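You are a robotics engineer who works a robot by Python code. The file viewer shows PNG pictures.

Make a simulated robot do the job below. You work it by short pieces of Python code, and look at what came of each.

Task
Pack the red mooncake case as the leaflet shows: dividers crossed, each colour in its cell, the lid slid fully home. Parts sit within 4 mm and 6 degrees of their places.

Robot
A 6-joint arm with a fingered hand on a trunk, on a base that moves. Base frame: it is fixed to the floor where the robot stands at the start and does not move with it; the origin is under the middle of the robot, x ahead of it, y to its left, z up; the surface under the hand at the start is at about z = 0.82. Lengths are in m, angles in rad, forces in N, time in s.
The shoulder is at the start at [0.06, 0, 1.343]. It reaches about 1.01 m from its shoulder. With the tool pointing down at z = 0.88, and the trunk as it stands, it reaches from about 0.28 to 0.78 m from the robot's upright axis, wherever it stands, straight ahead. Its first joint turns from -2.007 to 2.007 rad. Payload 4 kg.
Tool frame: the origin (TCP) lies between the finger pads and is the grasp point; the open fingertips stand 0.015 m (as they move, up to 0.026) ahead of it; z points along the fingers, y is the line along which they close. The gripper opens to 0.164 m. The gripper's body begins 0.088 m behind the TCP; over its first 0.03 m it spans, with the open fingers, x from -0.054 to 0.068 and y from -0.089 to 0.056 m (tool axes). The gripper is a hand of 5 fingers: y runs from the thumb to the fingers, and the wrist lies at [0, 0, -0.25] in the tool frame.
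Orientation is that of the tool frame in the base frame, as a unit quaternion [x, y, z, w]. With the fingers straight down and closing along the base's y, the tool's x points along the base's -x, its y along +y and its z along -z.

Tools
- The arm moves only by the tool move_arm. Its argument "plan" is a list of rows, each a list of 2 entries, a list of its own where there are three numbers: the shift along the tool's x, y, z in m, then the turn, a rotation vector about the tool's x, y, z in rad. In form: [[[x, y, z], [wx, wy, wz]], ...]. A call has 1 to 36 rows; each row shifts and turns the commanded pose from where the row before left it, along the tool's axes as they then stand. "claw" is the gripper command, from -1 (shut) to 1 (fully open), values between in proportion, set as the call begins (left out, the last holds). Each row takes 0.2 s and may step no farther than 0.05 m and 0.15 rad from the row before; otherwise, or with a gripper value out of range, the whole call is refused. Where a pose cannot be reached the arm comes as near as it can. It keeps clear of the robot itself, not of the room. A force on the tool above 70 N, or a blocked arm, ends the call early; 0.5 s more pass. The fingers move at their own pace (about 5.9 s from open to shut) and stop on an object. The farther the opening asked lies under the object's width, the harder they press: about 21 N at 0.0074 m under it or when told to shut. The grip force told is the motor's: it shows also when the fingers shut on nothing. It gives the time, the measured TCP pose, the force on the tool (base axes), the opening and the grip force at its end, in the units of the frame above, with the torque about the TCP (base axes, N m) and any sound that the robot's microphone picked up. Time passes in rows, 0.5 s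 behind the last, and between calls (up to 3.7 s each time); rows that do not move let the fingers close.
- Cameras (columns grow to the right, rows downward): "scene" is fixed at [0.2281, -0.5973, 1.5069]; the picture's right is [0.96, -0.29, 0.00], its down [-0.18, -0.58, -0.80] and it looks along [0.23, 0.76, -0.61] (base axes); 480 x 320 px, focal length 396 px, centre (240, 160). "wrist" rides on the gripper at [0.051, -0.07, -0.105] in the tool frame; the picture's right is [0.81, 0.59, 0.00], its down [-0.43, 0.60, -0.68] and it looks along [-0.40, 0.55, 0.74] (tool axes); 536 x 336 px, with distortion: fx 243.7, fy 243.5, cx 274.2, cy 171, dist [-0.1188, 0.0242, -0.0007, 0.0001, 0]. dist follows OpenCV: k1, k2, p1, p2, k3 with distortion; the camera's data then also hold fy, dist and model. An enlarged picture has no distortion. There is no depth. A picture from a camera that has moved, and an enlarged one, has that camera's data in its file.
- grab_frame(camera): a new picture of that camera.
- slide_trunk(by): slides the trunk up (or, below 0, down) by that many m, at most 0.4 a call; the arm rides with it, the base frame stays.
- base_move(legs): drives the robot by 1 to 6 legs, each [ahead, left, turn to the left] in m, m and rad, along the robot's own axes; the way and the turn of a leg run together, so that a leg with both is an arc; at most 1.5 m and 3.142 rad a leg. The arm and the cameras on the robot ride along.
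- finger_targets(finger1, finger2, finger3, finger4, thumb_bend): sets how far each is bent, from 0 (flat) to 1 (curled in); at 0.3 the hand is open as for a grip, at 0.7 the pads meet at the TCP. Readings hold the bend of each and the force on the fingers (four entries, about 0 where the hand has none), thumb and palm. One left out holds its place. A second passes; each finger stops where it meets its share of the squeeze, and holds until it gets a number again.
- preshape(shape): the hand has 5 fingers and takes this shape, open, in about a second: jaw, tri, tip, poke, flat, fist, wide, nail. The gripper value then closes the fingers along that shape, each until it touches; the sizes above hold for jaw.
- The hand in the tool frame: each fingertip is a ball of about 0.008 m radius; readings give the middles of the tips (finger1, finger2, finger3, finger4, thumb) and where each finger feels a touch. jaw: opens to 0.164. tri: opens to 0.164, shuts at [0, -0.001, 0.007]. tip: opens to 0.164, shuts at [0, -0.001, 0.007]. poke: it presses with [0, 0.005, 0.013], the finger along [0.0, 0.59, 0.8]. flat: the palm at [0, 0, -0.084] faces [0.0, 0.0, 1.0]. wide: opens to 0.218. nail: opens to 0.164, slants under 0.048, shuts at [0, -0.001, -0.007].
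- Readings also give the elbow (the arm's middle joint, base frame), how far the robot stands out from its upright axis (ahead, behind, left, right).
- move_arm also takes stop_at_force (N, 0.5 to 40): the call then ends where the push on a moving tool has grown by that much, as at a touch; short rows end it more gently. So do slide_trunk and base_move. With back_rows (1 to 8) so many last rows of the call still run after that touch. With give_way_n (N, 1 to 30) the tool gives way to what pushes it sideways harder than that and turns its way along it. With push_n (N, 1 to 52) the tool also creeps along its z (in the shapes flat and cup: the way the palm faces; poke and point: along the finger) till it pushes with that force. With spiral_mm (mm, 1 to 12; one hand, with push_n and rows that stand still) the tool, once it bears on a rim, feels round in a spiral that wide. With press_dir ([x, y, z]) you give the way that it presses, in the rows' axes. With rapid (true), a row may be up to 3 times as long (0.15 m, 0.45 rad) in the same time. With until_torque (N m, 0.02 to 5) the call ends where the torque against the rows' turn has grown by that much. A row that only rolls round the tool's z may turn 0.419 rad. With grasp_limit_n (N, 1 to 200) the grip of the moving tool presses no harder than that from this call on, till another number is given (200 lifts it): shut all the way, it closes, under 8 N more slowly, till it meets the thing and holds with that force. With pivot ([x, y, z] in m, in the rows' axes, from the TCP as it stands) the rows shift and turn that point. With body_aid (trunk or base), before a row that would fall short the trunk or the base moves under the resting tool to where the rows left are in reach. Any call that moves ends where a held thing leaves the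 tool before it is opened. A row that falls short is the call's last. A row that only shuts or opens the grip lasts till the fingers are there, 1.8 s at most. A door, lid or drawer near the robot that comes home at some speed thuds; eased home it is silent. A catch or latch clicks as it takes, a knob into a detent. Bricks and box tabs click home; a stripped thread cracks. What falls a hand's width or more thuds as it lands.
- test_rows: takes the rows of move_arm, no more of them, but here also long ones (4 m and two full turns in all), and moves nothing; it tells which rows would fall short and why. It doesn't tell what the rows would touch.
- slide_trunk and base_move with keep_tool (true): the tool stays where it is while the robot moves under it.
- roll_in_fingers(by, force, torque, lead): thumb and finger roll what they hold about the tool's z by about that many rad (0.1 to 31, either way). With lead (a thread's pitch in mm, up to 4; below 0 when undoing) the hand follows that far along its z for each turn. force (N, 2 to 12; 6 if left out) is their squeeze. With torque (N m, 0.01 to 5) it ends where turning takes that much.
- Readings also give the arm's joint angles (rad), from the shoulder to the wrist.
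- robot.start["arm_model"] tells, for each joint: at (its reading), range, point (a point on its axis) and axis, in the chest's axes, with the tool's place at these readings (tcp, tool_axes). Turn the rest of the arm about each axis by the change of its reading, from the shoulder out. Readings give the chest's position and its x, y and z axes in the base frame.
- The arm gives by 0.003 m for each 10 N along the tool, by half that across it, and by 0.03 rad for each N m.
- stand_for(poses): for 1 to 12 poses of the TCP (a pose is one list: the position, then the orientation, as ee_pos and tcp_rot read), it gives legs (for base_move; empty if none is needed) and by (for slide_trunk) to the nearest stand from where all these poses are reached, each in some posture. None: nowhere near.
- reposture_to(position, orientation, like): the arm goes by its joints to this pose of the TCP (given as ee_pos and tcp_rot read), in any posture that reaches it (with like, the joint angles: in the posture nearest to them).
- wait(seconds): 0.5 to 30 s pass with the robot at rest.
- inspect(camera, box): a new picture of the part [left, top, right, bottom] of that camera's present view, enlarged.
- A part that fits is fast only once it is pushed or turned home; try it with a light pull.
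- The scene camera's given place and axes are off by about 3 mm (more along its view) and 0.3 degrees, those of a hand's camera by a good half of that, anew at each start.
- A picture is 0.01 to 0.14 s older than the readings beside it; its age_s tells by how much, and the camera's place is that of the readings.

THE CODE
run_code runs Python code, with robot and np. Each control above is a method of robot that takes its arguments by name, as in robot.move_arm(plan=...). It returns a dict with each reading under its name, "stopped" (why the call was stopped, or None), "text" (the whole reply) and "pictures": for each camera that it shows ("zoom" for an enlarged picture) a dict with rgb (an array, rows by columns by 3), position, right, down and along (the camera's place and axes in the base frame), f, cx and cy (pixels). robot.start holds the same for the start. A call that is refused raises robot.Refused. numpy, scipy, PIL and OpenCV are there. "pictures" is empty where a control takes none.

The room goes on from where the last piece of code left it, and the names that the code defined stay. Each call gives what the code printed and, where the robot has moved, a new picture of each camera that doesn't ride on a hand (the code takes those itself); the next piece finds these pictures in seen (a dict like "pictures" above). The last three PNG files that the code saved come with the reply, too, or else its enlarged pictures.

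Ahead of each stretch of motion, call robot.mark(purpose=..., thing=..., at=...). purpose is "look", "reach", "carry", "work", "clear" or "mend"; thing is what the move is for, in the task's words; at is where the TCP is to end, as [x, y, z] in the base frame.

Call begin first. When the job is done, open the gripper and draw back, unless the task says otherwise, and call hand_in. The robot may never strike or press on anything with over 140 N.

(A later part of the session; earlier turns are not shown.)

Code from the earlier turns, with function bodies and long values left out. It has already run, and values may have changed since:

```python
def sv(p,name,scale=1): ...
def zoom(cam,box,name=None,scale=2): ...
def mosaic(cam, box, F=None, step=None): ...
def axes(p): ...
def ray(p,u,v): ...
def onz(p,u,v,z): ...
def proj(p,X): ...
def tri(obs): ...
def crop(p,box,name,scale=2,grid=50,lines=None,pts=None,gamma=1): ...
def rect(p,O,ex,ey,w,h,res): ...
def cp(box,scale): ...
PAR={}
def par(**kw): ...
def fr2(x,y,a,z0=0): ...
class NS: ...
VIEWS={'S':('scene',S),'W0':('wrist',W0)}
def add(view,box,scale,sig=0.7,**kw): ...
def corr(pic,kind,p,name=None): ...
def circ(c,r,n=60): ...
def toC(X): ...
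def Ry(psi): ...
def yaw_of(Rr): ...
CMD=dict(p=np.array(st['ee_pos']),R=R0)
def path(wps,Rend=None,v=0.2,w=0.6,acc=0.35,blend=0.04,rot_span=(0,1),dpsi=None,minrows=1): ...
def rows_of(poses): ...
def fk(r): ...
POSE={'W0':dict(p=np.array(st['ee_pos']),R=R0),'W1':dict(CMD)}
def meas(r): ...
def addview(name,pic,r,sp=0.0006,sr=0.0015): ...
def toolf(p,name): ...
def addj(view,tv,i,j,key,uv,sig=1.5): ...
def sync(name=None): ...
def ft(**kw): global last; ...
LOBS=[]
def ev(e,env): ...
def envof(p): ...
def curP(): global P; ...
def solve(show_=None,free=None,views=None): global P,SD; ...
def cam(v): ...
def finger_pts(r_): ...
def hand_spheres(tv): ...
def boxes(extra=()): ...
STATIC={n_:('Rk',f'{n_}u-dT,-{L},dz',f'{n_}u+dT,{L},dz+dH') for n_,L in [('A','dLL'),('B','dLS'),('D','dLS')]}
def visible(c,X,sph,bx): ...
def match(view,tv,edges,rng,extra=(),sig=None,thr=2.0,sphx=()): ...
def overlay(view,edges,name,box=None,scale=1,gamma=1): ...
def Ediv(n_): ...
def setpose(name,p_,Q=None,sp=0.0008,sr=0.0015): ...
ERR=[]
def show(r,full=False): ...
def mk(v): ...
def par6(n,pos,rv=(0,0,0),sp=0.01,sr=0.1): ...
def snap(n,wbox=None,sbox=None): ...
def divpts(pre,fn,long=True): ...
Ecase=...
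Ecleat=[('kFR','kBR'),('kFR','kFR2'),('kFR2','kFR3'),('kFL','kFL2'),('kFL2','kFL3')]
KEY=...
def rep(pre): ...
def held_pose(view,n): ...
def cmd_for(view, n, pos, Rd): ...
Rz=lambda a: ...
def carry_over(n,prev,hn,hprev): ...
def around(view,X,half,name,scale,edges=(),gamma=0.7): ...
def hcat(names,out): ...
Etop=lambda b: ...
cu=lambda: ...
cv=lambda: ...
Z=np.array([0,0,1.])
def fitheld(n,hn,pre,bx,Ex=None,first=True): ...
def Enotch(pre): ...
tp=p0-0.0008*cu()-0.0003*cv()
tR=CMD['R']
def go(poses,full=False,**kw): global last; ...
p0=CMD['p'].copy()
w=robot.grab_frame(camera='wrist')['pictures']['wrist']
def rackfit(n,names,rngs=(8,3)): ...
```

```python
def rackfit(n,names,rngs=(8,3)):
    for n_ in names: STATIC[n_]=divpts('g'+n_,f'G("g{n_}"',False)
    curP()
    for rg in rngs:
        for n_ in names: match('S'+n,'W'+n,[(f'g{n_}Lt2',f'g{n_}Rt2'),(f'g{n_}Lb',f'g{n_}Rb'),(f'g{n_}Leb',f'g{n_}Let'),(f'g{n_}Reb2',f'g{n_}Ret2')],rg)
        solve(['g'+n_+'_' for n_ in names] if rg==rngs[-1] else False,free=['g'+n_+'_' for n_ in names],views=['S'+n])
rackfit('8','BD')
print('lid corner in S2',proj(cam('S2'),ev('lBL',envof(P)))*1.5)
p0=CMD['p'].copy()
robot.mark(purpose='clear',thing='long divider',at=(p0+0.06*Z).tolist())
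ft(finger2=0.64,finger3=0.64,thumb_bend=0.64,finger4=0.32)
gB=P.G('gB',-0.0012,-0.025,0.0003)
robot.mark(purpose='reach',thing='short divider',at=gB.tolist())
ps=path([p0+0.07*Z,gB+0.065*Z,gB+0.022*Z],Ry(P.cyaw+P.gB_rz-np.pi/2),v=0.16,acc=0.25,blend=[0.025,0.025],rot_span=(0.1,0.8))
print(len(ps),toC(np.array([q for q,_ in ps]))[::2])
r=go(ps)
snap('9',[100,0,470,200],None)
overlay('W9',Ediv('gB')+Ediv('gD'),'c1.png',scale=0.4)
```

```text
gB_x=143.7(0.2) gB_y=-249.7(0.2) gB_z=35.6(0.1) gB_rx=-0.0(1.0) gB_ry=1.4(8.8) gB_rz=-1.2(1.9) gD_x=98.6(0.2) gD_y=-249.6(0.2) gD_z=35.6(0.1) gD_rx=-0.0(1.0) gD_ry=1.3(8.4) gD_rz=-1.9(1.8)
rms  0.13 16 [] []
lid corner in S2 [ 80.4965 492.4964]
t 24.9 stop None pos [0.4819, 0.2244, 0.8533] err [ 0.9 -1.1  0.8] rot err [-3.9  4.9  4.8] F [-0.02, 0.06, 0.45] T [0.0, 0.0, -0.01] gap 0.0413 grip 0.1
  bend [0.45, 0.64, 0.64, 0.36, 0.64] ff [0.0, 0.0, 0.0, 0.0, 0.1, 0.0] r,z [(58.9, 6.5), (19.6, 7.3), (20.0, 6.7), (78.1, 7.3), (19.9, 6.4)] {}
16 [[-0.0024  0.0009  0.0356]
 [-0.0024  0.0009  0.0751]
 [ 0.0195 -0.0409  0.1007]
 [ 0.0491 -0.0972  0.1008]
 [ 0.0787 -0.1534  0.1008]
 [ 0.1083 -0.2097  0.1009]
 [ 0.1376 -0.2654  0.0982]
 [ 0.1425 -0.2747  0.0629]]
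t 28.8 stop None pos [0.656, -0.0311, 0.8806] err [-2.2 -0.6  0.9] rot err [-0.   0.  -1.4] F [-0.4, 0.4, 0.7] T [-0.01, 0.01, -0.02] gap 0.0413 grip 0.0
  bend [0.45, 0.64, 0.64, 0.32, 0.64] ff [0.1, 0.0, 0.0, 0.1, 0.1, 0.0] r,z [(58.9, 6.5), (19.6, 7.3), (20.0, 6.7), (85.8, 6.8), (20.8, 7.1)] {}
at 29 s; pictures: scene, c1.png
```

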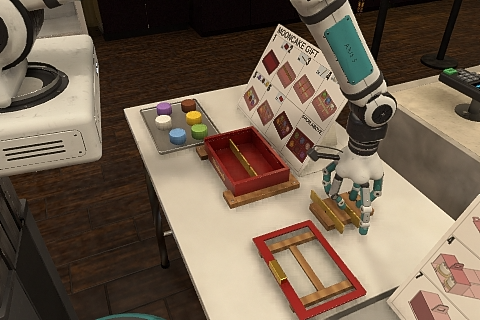

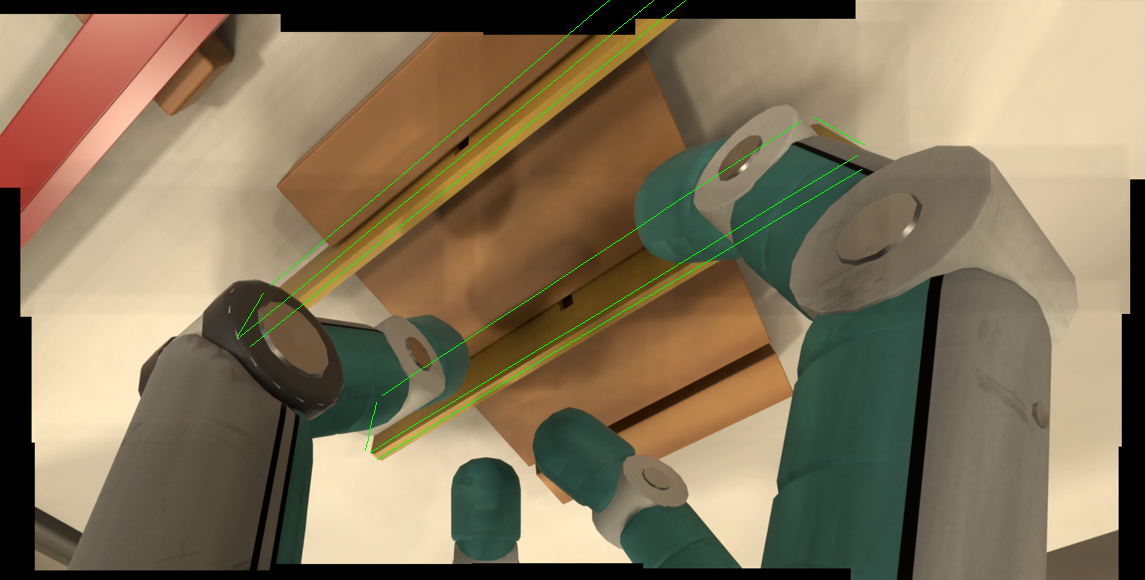

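```python
r=go(path([gB+0.0006*cu()],v=0.06,acc=0.12))
r=ft(finger2=0.72,finger3=0.72,thumb_bend=0.715)
snap('10',[100,0,470,200],[195,115,305,205])
par6('gA',[0,0,P.cf+P.dH],sp=(.001,.001,.003),sr=(.02,.03,.01)); STATIC['A']=divpts('gA','G("gA"'); curP()
overlay('W10',Ediv('gB')+Ediv('gD'),'c1.png',scale=0.4)
overlay('S10',Ediv('gA')+Enotch('gA'),'c2.png',box=[130,60,500,400],scale=2.5)
```

```text
t 30.2 stop None pos [0.6581, -0.0328, 0.8578] err [-0.7 -2.4  0.1] rot err [-0.   0.  -1.4] F [-0.3, -0.7, -0.5] T [0.0, 0.02, -0.01] gap 0.0413 grip 0.1
  bend [0.45, 0.64, 0.64, 0.32, 0.64] ff [0.0, 0.0, 0.0, 0.0, 0.1, 0.0] r,z [(58.9, 6.5), (19.6, 7.3), (20.0, 6.7), (85.8, 6.8), (20.8, 7.1)] {}
t 31.5 stop None pos [0.6582, -0.0329, 0.8581] err [-0.6 -2.5  0.4] rot err [-0.   0.  -1.4] F [0.35, -0.03, 0.21] T [0.01, 0.01, -0.01] gap 0.0425 grip 8.6
  bend [0.45, 0.69, 0.69, 0.32, 0.7] ff [0.1, 5.5, 5.7, 0.0, 5.5, 0.1] r,z [(58.9, 6.5), (9.7, 6.2), (9.3, 6.9), (85.8, 6.8), (7.9, 6.7)] {'touch': [None, [0.0027, 0.0042, 0.0069], [-0.0028, 0.004, 0.0068], None, [0.0004, -0.0024, 0.0071]]}
at 31 s; pictures: scene, c1.png, c2.png
```

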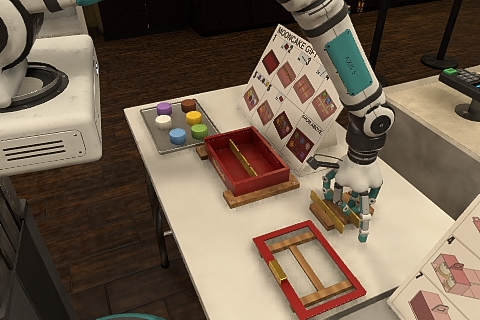

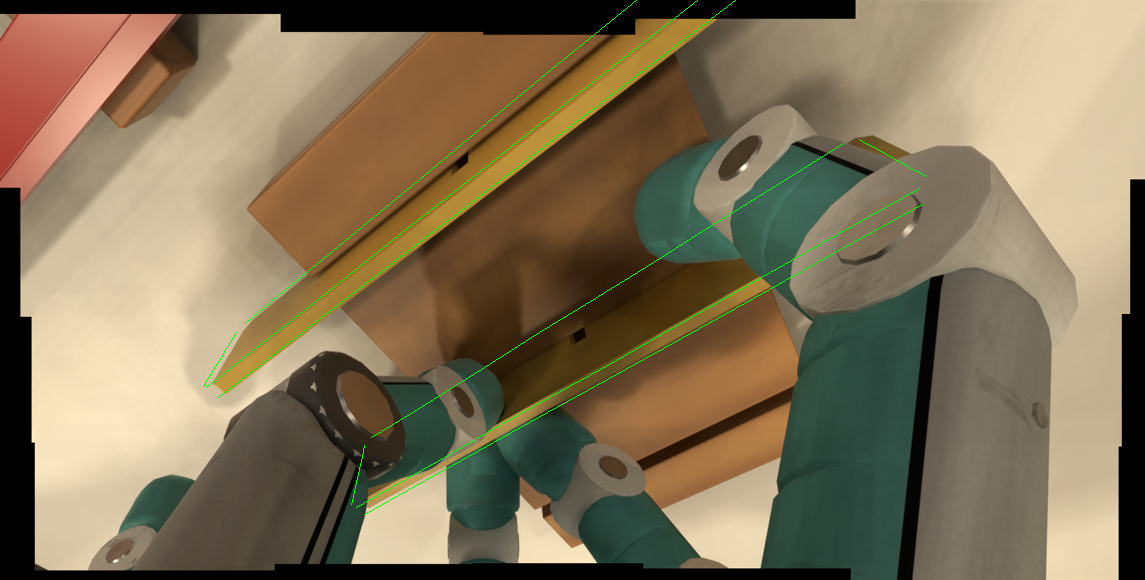

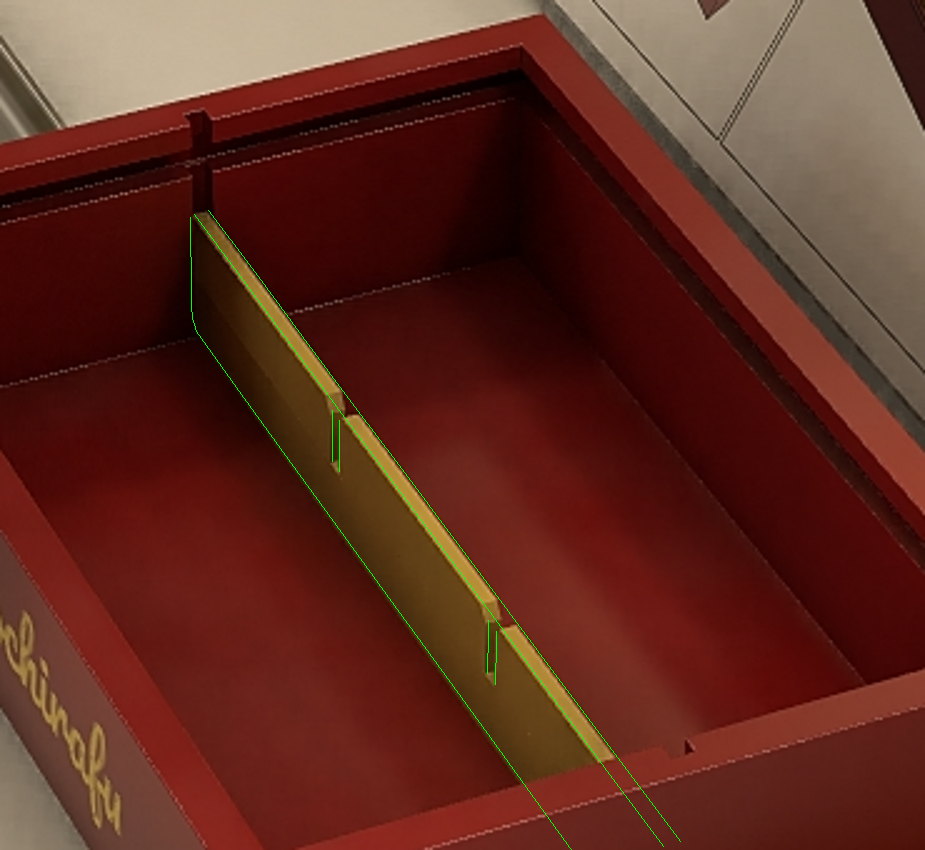

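```python
def lifted(wps,Rend,zs=(0.002,0.006,0.012),**kw):
    p0=CMD['p'].copy(); l=[(p0+z_*Z,CMD['R']) for z_ in zs]; CMD['p']=l[-1][0]
    ps=l+path(wps,Rend,**kw); CMD['p']=p0; return ps
p0=CMD['p'].copy(); hov=P.C(-0.0265-0.005,P.dN,0.048+P.dH)
robot.mark(purpose='carry',thing='short divider',at=P.C(-0.0265,P.dN,P.cf+P.dH).tolist())
ps=lifted([p0+0.075*Z,hov+0.035*Z,hov],Ry(P.cyaw-np.pi),v=0.16,acc=0.25,blend=[0.03,0.02],rot_span=(0.08,0.88))
print(len(ps),robot.test_rows(plan=rows_of(ps))['text'][:30])
r=go(ps)
snap('11',[40,0,500,230],[195,115,305,205])
par6('hB',[0.0265,0.0,0.0]); bxB=divpts('h11','H("W11","hB"',False); curP()
overlay('W11',Ecase+Ediv('gA')+Enotch('gA')+Ediv('h11'),'c1.png',scale=0.45,gamma=.8)
overlay('S11',Ediv('h11'),'c2.png',box=[50,40,550,400],scale=2.5,gamma=.8)
```

```text
23 every row is in reach
fingerti
t 33.6 stop stopped in row 9: the held thing left the tool; the commanded pose is now the measured one pos [0.6156, 0.0274, 0.9344] err [-0.5 -0.2  1.7] rot err [-4.4 -0.9 29. ] F [0.0, 0.7, 0.1] T [-0.03, 0.01, 0.01] gap 0.042 grip 8.7
  bend [0.45, 0.69, 0.69, 0.32, 0.7] ff [0.1, 5.3, 5.7, 0.1, 5.8, 0.0] r,z [(58.9, 6.5), (11.3, 7.7), (10.1, 7.2), (85.8, 6.8), (7.7, 6.6)] {'touch': [None, [0.0036, 0.0055, 0.0074], [-0.0021, 0.0043, 0.0067], None, [0.0001, -0.0003, 0.0067]]}
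at 34 s; pictures: scene, c1.png, c2.png
```

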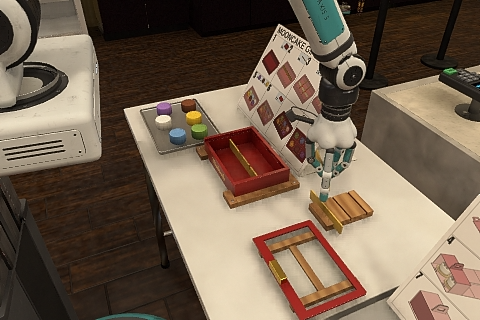

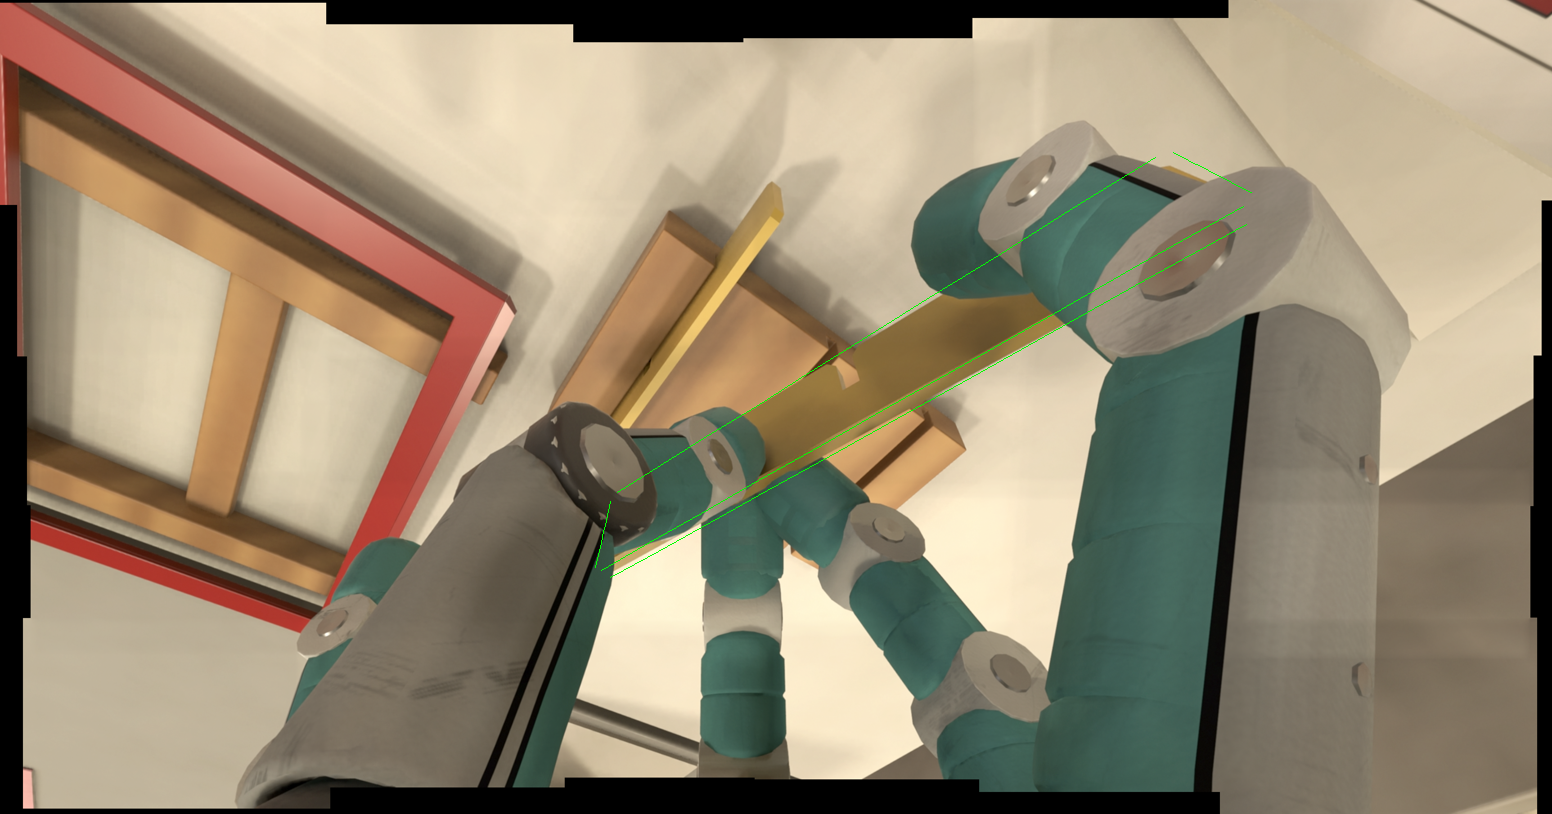

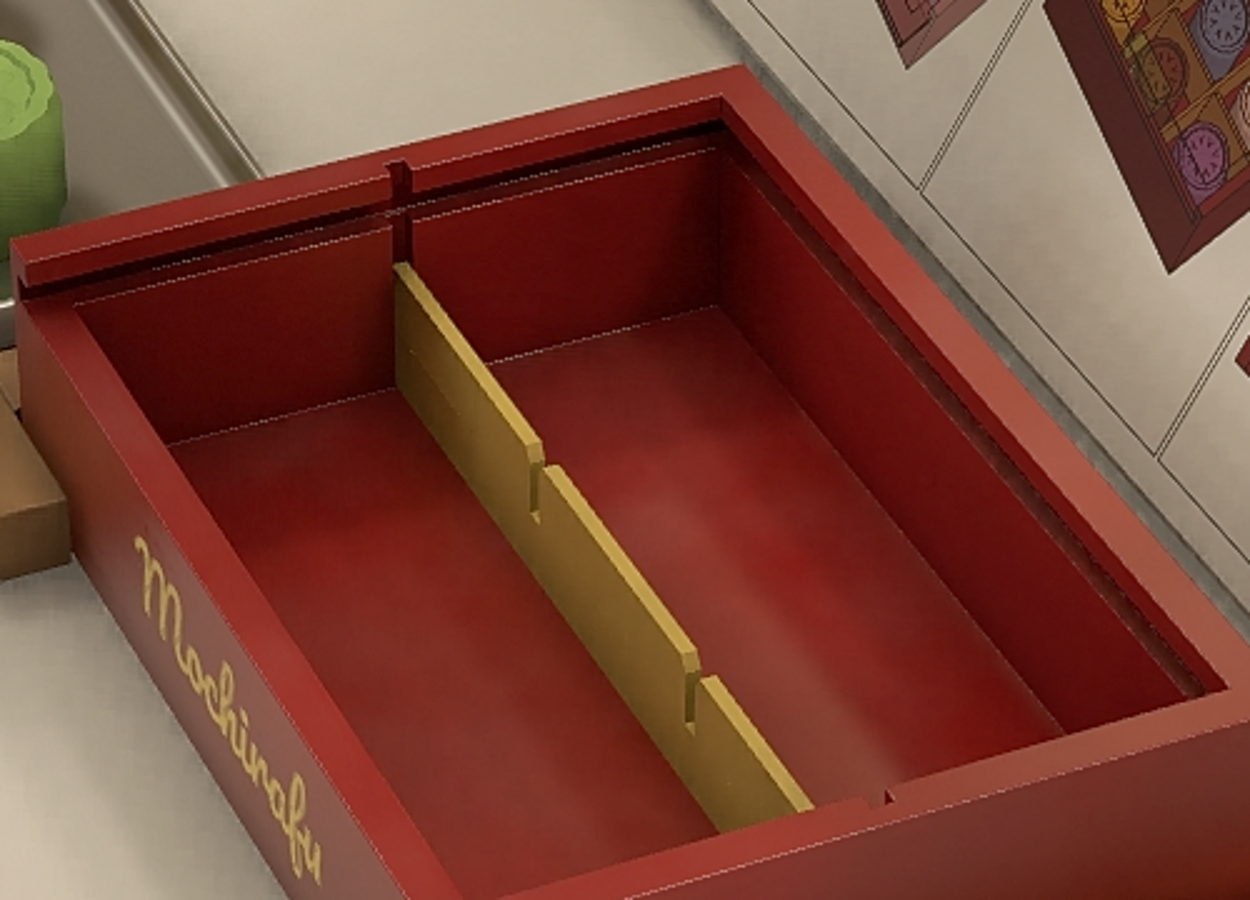

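```python
CMD['p'],CMD['R']=0.5*CMD['p']+0.5*meas(last)[0],meas(last)[1]
setpose('W11',CMD['p'],sp=0.0012); POSE['W11']['cmd']=dict(CMD)
VIEWS['S11a']=VIEWS['S11']; VIEWS['S11']=('scene',mosaic('scene',[290,130,380,215]))
match('S11a','W11',[('gALt2','gARt2'),('gALb','gARb')],3)
add('S11a',[50,40],2.5,sig=.8,gANLlt=(527,444),gANLrt=(546,469),gANRlt=(681,655),gANRrt=(703,680),gANLlt2=(541,440),gANLrt2=(559,465),gANRlt2=(696,650),gANRrt2=(717,676))
solve(['gA_'],free=['gA_'],views=['S11a'])
overlay('S11',Ediv('h11'),'c2.png',box=[80,60,450,460],scale=2.5)
crop(cam('W11'),[1300,300,2800,1350],'c1.png',0.9,grid=0)
```

```text
gA_x=-0.2(0.4) gA_y=0.1(0.9) gA_z=33.4(0.7) gA_rx=0.3(4.6) gA_ry=8.9(9.3) gA_rz=-0.4(2.9)
rms 0.58 0.13 4 [] []
at 34 s; pictures: c2.png, c1.png
```

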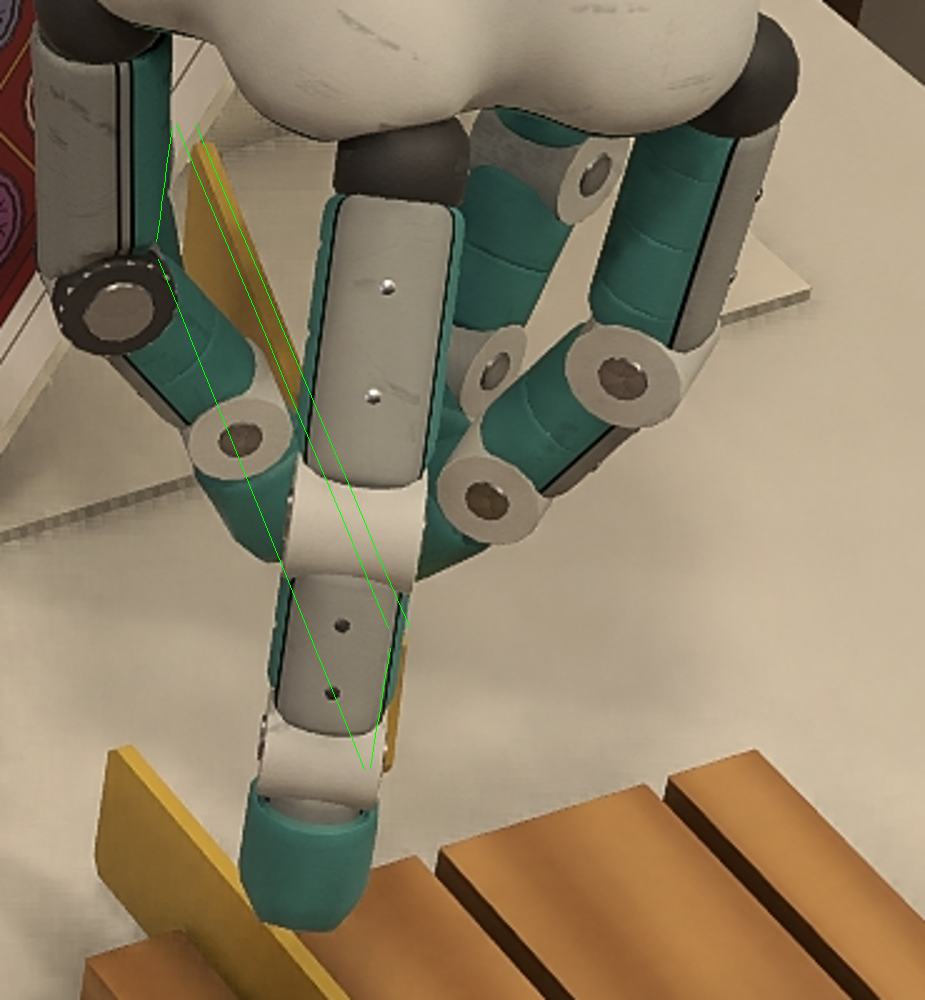

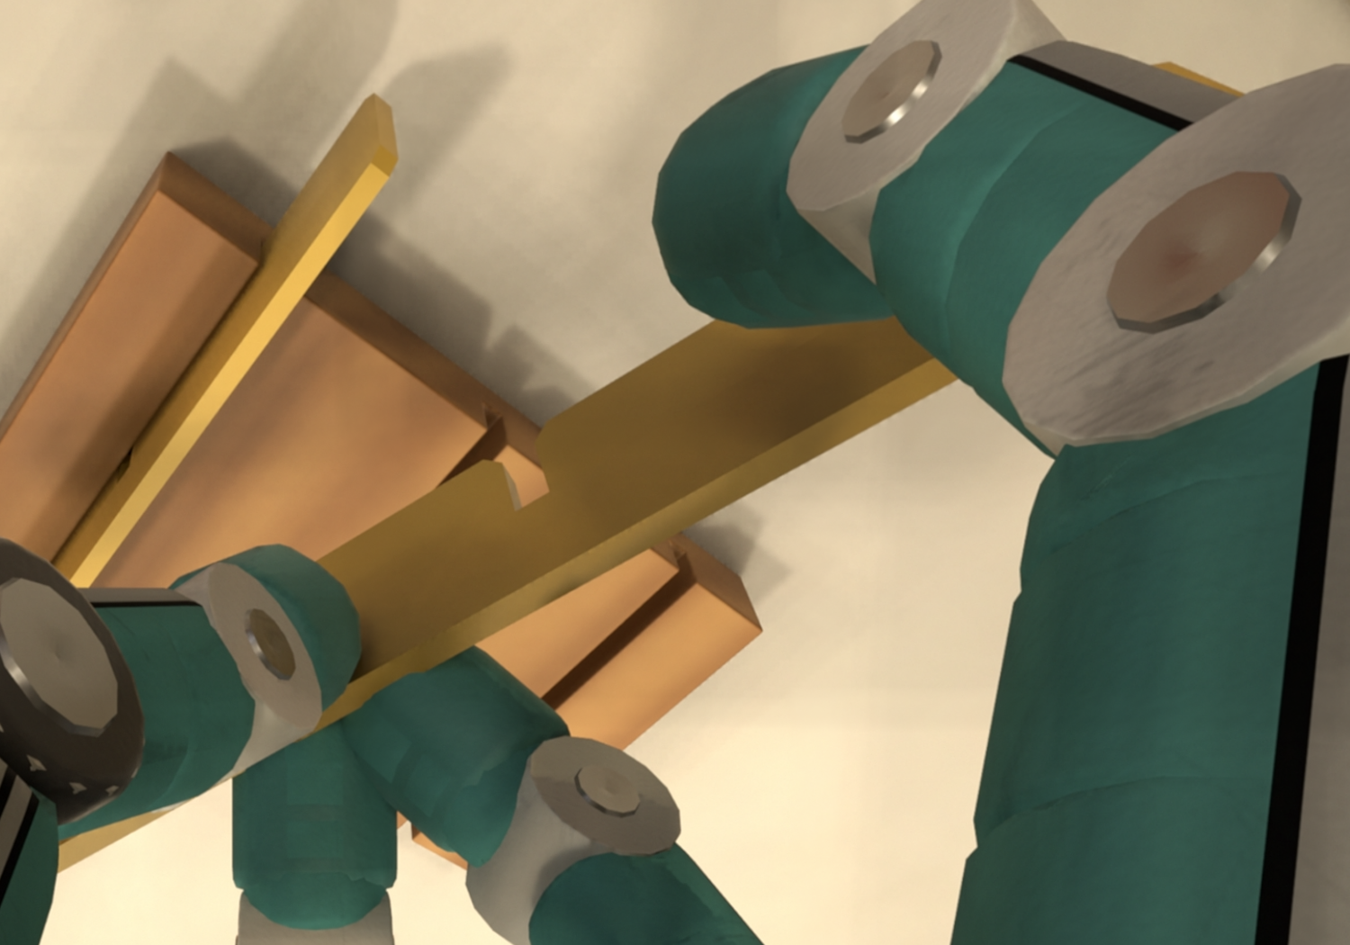

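```python
add('W11',[1300,300],0.9,sig=3,h11Leb=(1170,62),h11NLt=(546,423),h11NLm=(535,445),h11NRt=(484,460),h11NRm=(504,464),h11NLb=(549,492),h11NRb=(517,511))
add('S11',[80,60],2.5,sig=1,h11Let=(193,144),h11Lt2=(211,141),h11Reb2=(393,769))
def Eshort(pre): return [(pre+'Lt',pre+'Rt'),(pre+'Lt2',pre+'Rt2'),(pre+'Lb',pre+'NLt'),(pre+'NRt',pre+'Rb'),(pre+'Leb',pre+'Let'),(pre+'Reb',pre+'Ret')]
solve(False,free=['W11_','hB_'],views=['W11','S11'])
match('W11','W11',Eshort('h11'),5,[bxB]); match('W11','W11',Ediv('gD')+[('lBL','lFL'),('wFL','wBL'),('wBL','wBR')],14,[bxB])
solve(['W11_','hB_'],free=['W11_','hB_'],views=['W11','S11'])
RS=Rz(P.cyaw-np.pi/2)
tp,tR=cmd_for('W11','hB',P.C(-0.004,P.dN,0.048+P.dH),RS); print(toC(tp),(tR*Ry(P.cyaw-np.pi).inv()).as_rotvec())
```

```text
W11_x=0.5(0.4) W11_y=-1.1(0.4) W11_z=-0.2(0.4) W11_rx=0.5(1.4) W11_ry=-1.8(1.6) W11_rz=-3.7(1.1) hB_x=27.7(0.2) hB_y=0.6(0.3) hB_z=1.9(0.5) hB_rx=-36.8(4.9) hB_ry=-31.6(4.8) hB_rz=30.7(3.2)
rms 0.75 4.55 22 [] [('W11', 'gDLt', 'gDRt', np.float64(13.1)), ('W11', 'gDLt', 'gDRt', np.float64(6.7)), ('W11', 'gDLt2', 'gDRt2', np.float64(12.5)), ('W11', 'gDLt2', 'gDRt2', np.float64(15.1)), ('W11', 'gDLb', 'gDRb', np.float64(-10.2)), ('W11', 'gDLb', 'gDRb', np.float64(-11.8)), ('W11', 'gDLeb', 'gDLet', np.float64(10.0)), ('W11', 'gDLeb', 'gDLet', np.float64(10.1))]
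[-0.0321  0.0356  0.077 ] [ 0.0418 -0.0259  0.0345]
at 34 s; pictures: none, as the robot has not moved
```

```python
LOBS[:]=[o for o in LOBS if not(o[0]=='W11' and o[1].startswith('gD'))]
solve(['W11_','hB_'],free=['W11_','hB_'],views=['W11','S11'])
tp,tR=cmd_for('W11','hB',P.C(-0.004,P.dN,0.049+P.dH),RS)
ps=path([tp+0.034*Z,tp],tR,v=0.14,acc=0.2,blend=0.02,rot_span=(0.0,0.85))
r=go(ps)
snap('12',[40,0,500,230],[195,115,305,205]); carry_over('12','11','hB2','hB'); bxB=divpts('h12','H("W12","hB2"',False)
overlay('W12',Ecase+Ediv('gA')+Enotch('gA')+Eshort('h12'),'c1.png',scale=0.45,gamma=.8)
overlay('S12',Eshort('h12'),'c2.png',box=[50,40,550,400],scale=2.5,gamma=.8)
```

```text
W11_x=0.4(0.3) W11_y=-0.3(0.4) W11_z=0.3(0.4) W11_rx=-0.2(1.4) W11_ry=-0.3(1.3) W11_rz=-1.7(1.0) hB_x=27.6(0.2) hB_y=1.1(0.3) hB_z=2.7(0.5) hB_rx=-32.4(5.0) hB_ry=-27.6(4.8) hB_rz=29.2(3.1)
rms 0.68 0.49 14 [] []
t 37.7 stop None pos [0.4484, 0.2558, 0.901] err [ 0.8 -0.4  0.7] rot err [ 3.4  4.  -0.1] F [0.9, -0.6, -0.3] T [-0.01, 0.03, -0.02] gap 0.0423 grip 8.3
  bend [0.45, 0.7, 0.7, 0.32, 0.69] ff [0.0, 0.1, 8.5, 0.0, 8.0, 0.0] r,z [(58.9, 6.5), (9.5, 6.5), (9.3, 5.7), (85.8, 6.8), (7.9, 5.8)] {'touch': [None, None, [-0.0029, 0.0047, 0.0058], None, [-0.0001, -0.0012, 0.0056]]}
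at 38 s; pictures: scene, c1.png, c2.png
```

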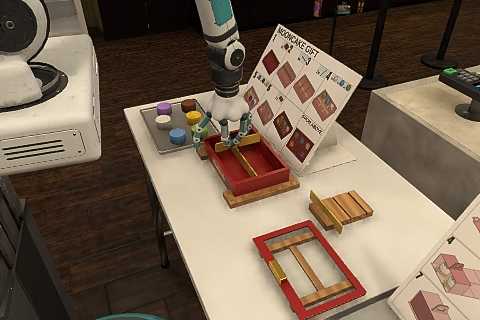

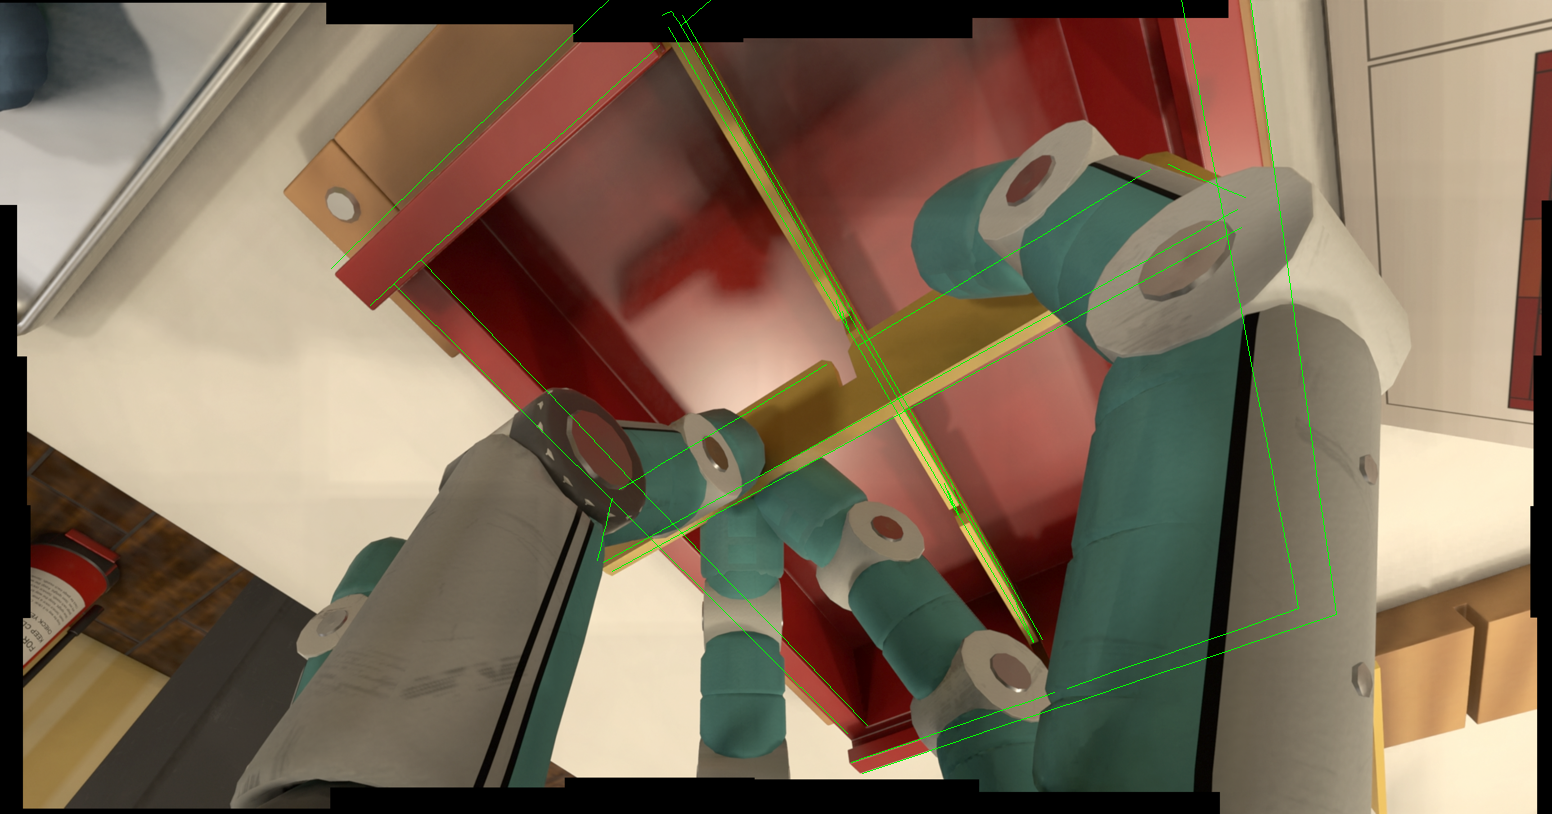

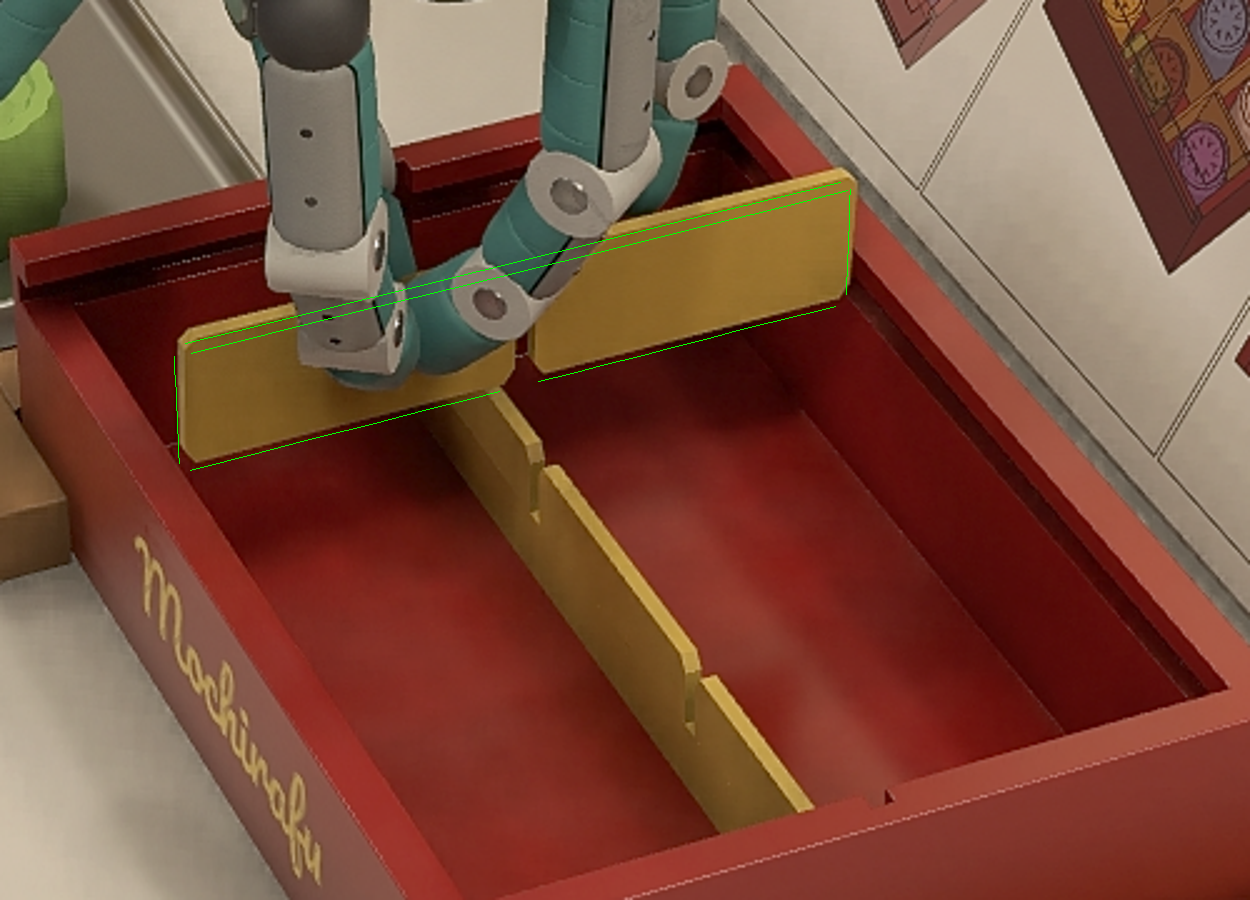

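```python
def Eshort(pre): return [(pre+'Lt',pre+'Rt'),(pre+'Lt2',pre+'Rt2')]+[e for k in ('','2') for e in [(pre+'Lb'+k,pre+'NLt'+k),(pre+'NRt'+k,pre+'Rb'+k),(pre+'Leb'+k,pre+'Let'+k),(pre+'Reb'+k,pre+'Ret'+k)]]
EA=[('gALt','gANLlt'),('gALt2','gANLlt2'),('gANLrt','gANRlt'),('gANLrt2','gANRlt2'),('gANRrt','gARt'),('gANRrt2','gARt2')]
add('W12',[0,0],0.45,sig=4,oFL=(335,273),iFL=(372,310),oFR=(861,774),kFL=(284,191),h12Leb=(1167,151),h12NLb=(857,379),h12NRt=(824,360),h12Rt2=(612,576))
add('S12',[50,40],2.5,sig=1,h12Rb2=(194,462),h12Lb2=(842,298),h12Ret2=(182,345),h12Let2=(857,181),h12NLt2=(541,374))
def fitshort(n,hn,pre,bx,first=True,rgs=(7,4),extra=[]):
    W,S_='W'+n,'S'+n
    if first: solve(False,free=[W+'_',hn+'_'],views=[W,S_])
    for rg in rgs:
        match(W,W,Ecase+Ecleat+EA+extra+[e for e in Eshort(pre) if not ('b2' in e[0] or 'b2' in e[1])],rg,[bx])
        match(S_,W,[(pre+'Lt',pre+'Rt'),(pre+'Lb2',pre+'NLt2'),(pre+'NRt2',pre+'Rb2'),(pre+'Leb2',pre+'Let2'),(pre+'Reb',pre+'Ret')],max(2,rg//2),[bx])
        solve([W+'_',hn+'_'] if rg==rgs[-1] else False,free=[W+'_',hn+'_'],views=[W,S_])
    rep(pre)
fitshort('12','hB2','h12',bxB)
solve(KEY+['gA_','W12_','hB2_']); rep('h12'); rep('gA')
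```

```text
W12_x=1.7(0.2) W12_y=0.9(0.1) W12_z=0.7(0.2) W12_rx=-0.4(0.8) W12_ry=0.9(1.2) W12_rz=0.5(0.5) hB2_x=27.6(0.1) hB2_y=0.1(0.1) hB2_z=1.6(0.1) hB2_rx=14.8(4.4) hB2_ry=-35.9(2.4) hB2_rz=18.2(2.0)
rms 1.01 0.73 48 [] []
{'Lb': [61.7, 39.1, 49.8], 'Rb': [-67.7, 37.3, 51.3], 'Lt': [62.1, 37.7, 77.6], 'Rt': [-67.4, 35.8, 79.2]}
sx=-4.2(1.3) sy=-0.0(1.5) sz=0.1(2.1) wx=-1.1(0.3) wy=0.8(1.2) wz=1.9(1.3) wrx=-3.6(0.7) wry=-0.1(1.3) wrz=0.3(1.1) zt=822.2(1.8) cx=483.1(0.5) cy=224.9(0.4) cyaw=122.1(1.5) cD=76.5(0.1) cL=110.9(0.2) cH=55.2(0.2) cw=8.7(0.0) cf=5.8(0.3) cfw=43.2(0.2) sw=2.2(0.0) sd=4.1(0.1) dT=1.5(0.0) dH=28.0(0.1) dLL=105.5(0.2) dLS=66.9(0.1) gA_x=-0.4(0.1) gA_y=-0.5(0.3) gA_z=33.9(0.3) gA_rx=0.4(3.2) gA_ry=6.6(9.2) gA_rz=-0.3(0.9) W12_x=0.7(0.6) W12_y=0.6(0.6) W12_z=0.7(0.4) W12_rx=-0.1(1.0) W12_ry=-1.1(1.4) W12_rz=0.3(0.8) hB2_x=27.9(0.3) hB2_y=-0.1(0.3) hB2_z=1.0(1.8) hB2_rx=13.5(4.6) hB2_ry=-37.7(2.5) hB2_rz=18.1(2.5)
rms 0.78 0.5 502 [] []
{'Lb': [61.7, 39.0, 49.8], 'Rb': [-67.9, 37.3, 51.3], 'Lt': [62.1, 37.6, 77.8], 'Rt': [-67.5, 35.9, 79.3]}
{'Lb': [-0.6, 102.8, 5.9], 'Rb': [-0.7, -103.8, 5.9], 'Lt': [-0.4, 102.8, 33.9], 'Rt': [-0.5, -103.8, 33.9]}
at 38 s; pictures: none, as the robot has not moved
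```

```python
tp,tR=cmd_for('W12','hB2',P.C(-0.0003,P.dN-0.0004,0.0435+P.dH),Rz(P.cyaw-np.pi/2)); print(tp-CMD['p'])
r=go(path([tp+0.002*Z,tp],tR,v=0.02,w=0.2,acc=0.08,blend=.002),stop_at_force=3)
snap('13',[40,0,500,230],[195,115,305,205]); carry_over('13','12','hB3','hB2'); bxB=divpts('h13','H("W13","hB3"',False)
fitshort('13','hB3','h13',bxB,False,(12,7,4))
overlay('W13',Ecase+EA+Eshort('h13'),'c1.png',scale=0.3,gamma=.8)
overlay('S13',Eshort('h13'),'c2.png',box=[50,40,550,400],scale=1.8,gamma=.8)
```

```text
[ 0.0027 -0.0019 -0.0073]
t 38.8 stop None pos [0.4515, 0.2534, 0.8921] err [ 1.3 -0.9 -0.9] rot err [ 1.1 -3.6 -1.5] F [0.3, -1.0, -0.3] T [-0.01, 0.02, -0.03] gap 0.0423 grip 7.9
  bend [0.45, 0.7, 0.7, 0.32, 0.69] ff [0.0, 0.0, 8.5, 0.0, 7.9, 0.1] r,z [(58.9, 6.5), (9.5, 6.5), (9.3, 5.7), (85.8, 6.8), (7.9, 5.8)] {'touch': [None, None, [-0.003, 0.0034, 0.0052], None, [0.0001, -0.0019, 0.0065]]}
W13_x=1.2(0.2) W13_y=0.2(0.1) W13_z=-0.9(0.1) W13_rx=-0.4(0.6) W13_ry=-1.2(1.0) W13_rz=-0.6(0.5) hB3_x=27.8(0.2) hB3_y=0.1(0.1) hB3_z=1.3(0.1) hB3_rx=19.1(4.6) hB3_ry=-39.9(2.8) hB3_rz=17.2(2.5)
rms  0.41 48 [] []
{'Lb': [65.0, 33.3, 42.1], 'Rb': [-64.6, 33.6, 41.6], 'Lt': [64.9, 33.3, 70.1], 'Rt': [-64.7, 33.5, 69.6]}
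at 39 s; pictures: scene, c1.png, c2.png
```

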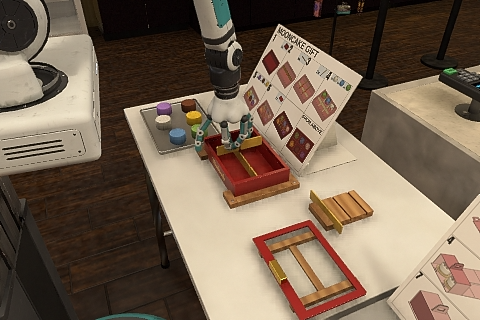

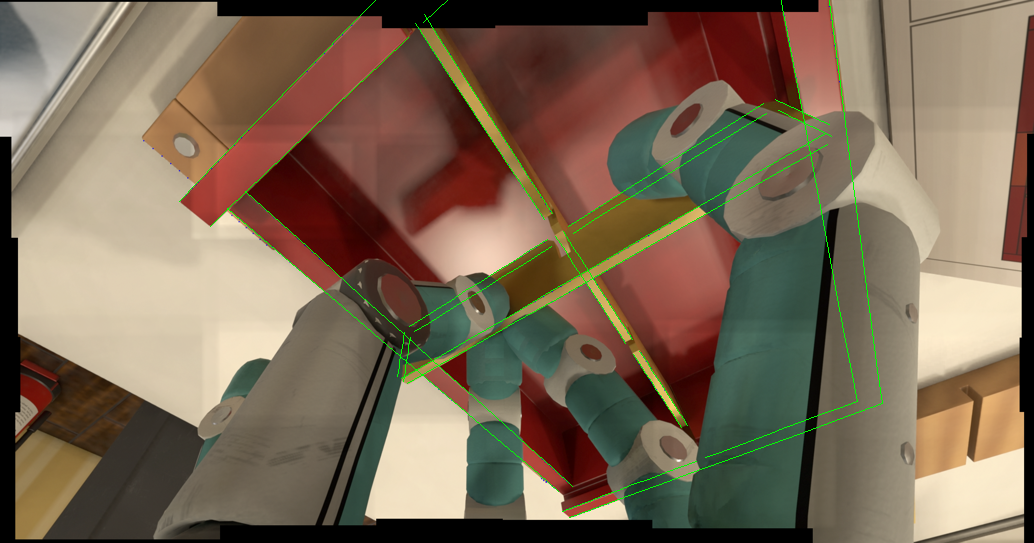

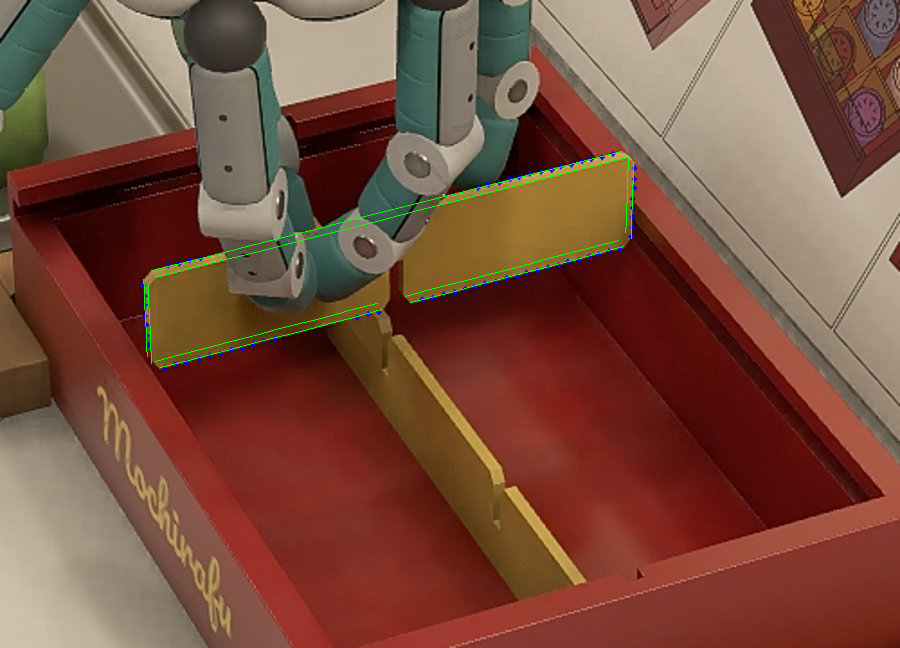

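```python
p0=CMD['p']-0.0004*cu()+0.0003*cv(); tR=CMD['R']
r=go([(p0-d*1e-3*Z,tR) for d in (1,3,5.5,8,10,12,14,17,21,25,29,32,34,35.5,37,38.5)],stop_at_force=4)
print(p0-CMD['p'])
w=robot.grab_frame(camera='wrist')['pictures']['wrist']; sv(w,'w.png',1.6); z=zoom('scene',[205,125,305,195],'b.png',1.6)
```

```text
t 42.8 stop stopped in row 16: the force on the tool changed by as much as was asked; the commanded pose now lies on the row's line, as far along as the tool got pos [0.4506, 0.2544, 0.8558] err [ 0.8 -0.1 -0.2] rot err [ 1.1 -3.6 -1.5] F [-0.2, 0.0, 0.9] T [0.02, 0.02, -0.03] gap 0.0423 grip 8.8
  bend [0.45, 0.7, 0.7, 0.32, 0.69] ff [0.0, 0.1, 9.1, 0.0, 8.6, 0.1] r,z [(58.9, 6.5), (9.5, 6.5), (7.8, 6.0), (85.8, 6.8), (7.9, 5.8)] {'touch': [None, None, [-0.003, 0.0035, 0.0057], None, [-0.0003, -0.0028, 0.006]]}
[0.    0.    0.037]
at 43 s; pictures: scene, w.png, b.png
```

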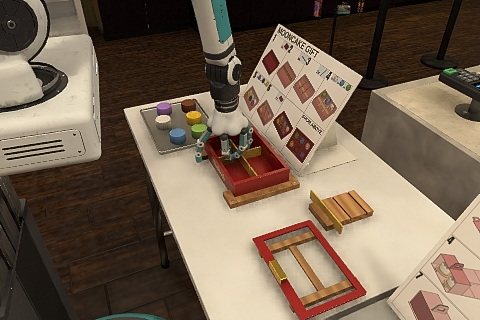

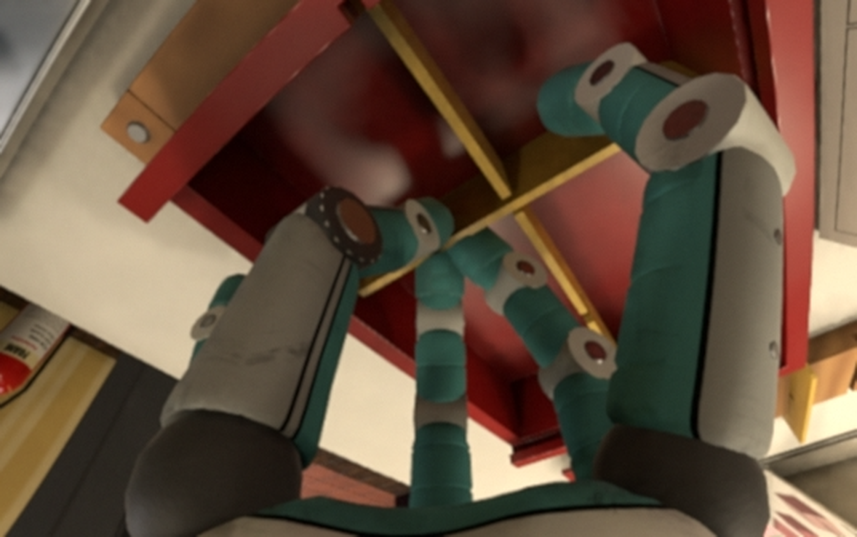

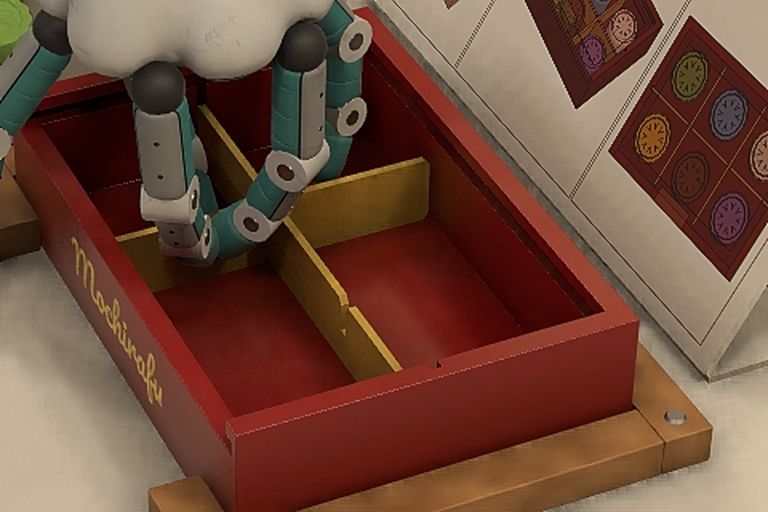

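```python
snap('14',None,[300,165,400,240]); del STATIC['B']
rackfit('14','D')
p0=CMD['p'].copy()
robot.mark(purpose='clear',thing='short divider',at=(p0+0.06*Z).tolist())
ft(finger2=0.645,finger3=0.645,thumb_bend=0.645)
gD=P.G('gD',0.0,-0.025,0.0003)
robot.mark(purpose='reach',thing='short divider',at=gD.tolist())
ps=path([p0+0.07*Z,gD+0.065*Z,gD+0.022*Z],Ry(P.cyaw+P.gD_rz-np.pi/2),v=0.17,w=0.68,acc=0.25,blend=[0.025,0.025],rot_span=(0.12,0.9))
print(len(ps))
r=go(ps)
snap('15',[100,0,470,200],None)
overlay('W15',Ediv('gD'),'c1.png',scale=0.35)
```

```text
gD_x=96.5(0.2) gD_y=-249.1(0.3) gD_z=35.6(0.1) gD_rx=-0.0(1.0) gD_ry=-0.3(8.3) gD_rz=-13.9(1.7)
rms  0.12 8 [] []
t 43.9 stop None pos [0.4505, 0.2545, 0.8556] err [ 0.7 -0.  -0.4] rot err [ 1.1 -3.6 -1.5] F [0.11, -0.05, 0.1] T [0.02, -0.01, -0.04] gap 0.0414 grip 0.1
  bend [0.45, 0.64, 0.64, 0.32, 0.64] ff [0.1, 0.1, 0.0, 0.0, 0.0, 0.0] r,z [(58.9, 6.5), (20.4, 7.2), (20.0, 6.8), (85.8, 6.8), (20.1, 6.3)] {}
19
t 48.2 stop None pos [0.6111, -0.0363, 0.879] err [-0.8 -0.9 -1.1] rot err [ 0. -0. -5.] F [0.1, 0.3, -0.8] T [0.03, 0.02, 0.03] gap 0.0414 grip 0.0
  bend [0.45, 0.64, 0.64, 0.32, 0.64] ff [0.0, 0.1, 0.1, 0.1, 0.0, 0.1] r,z [(58.9, 6.5), (20.4, 7.2), (20.0, 6.8), (85.8, 6.8), (20.1, 6.3)] {}
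at 48 s; pictures: scene, c1.png
```

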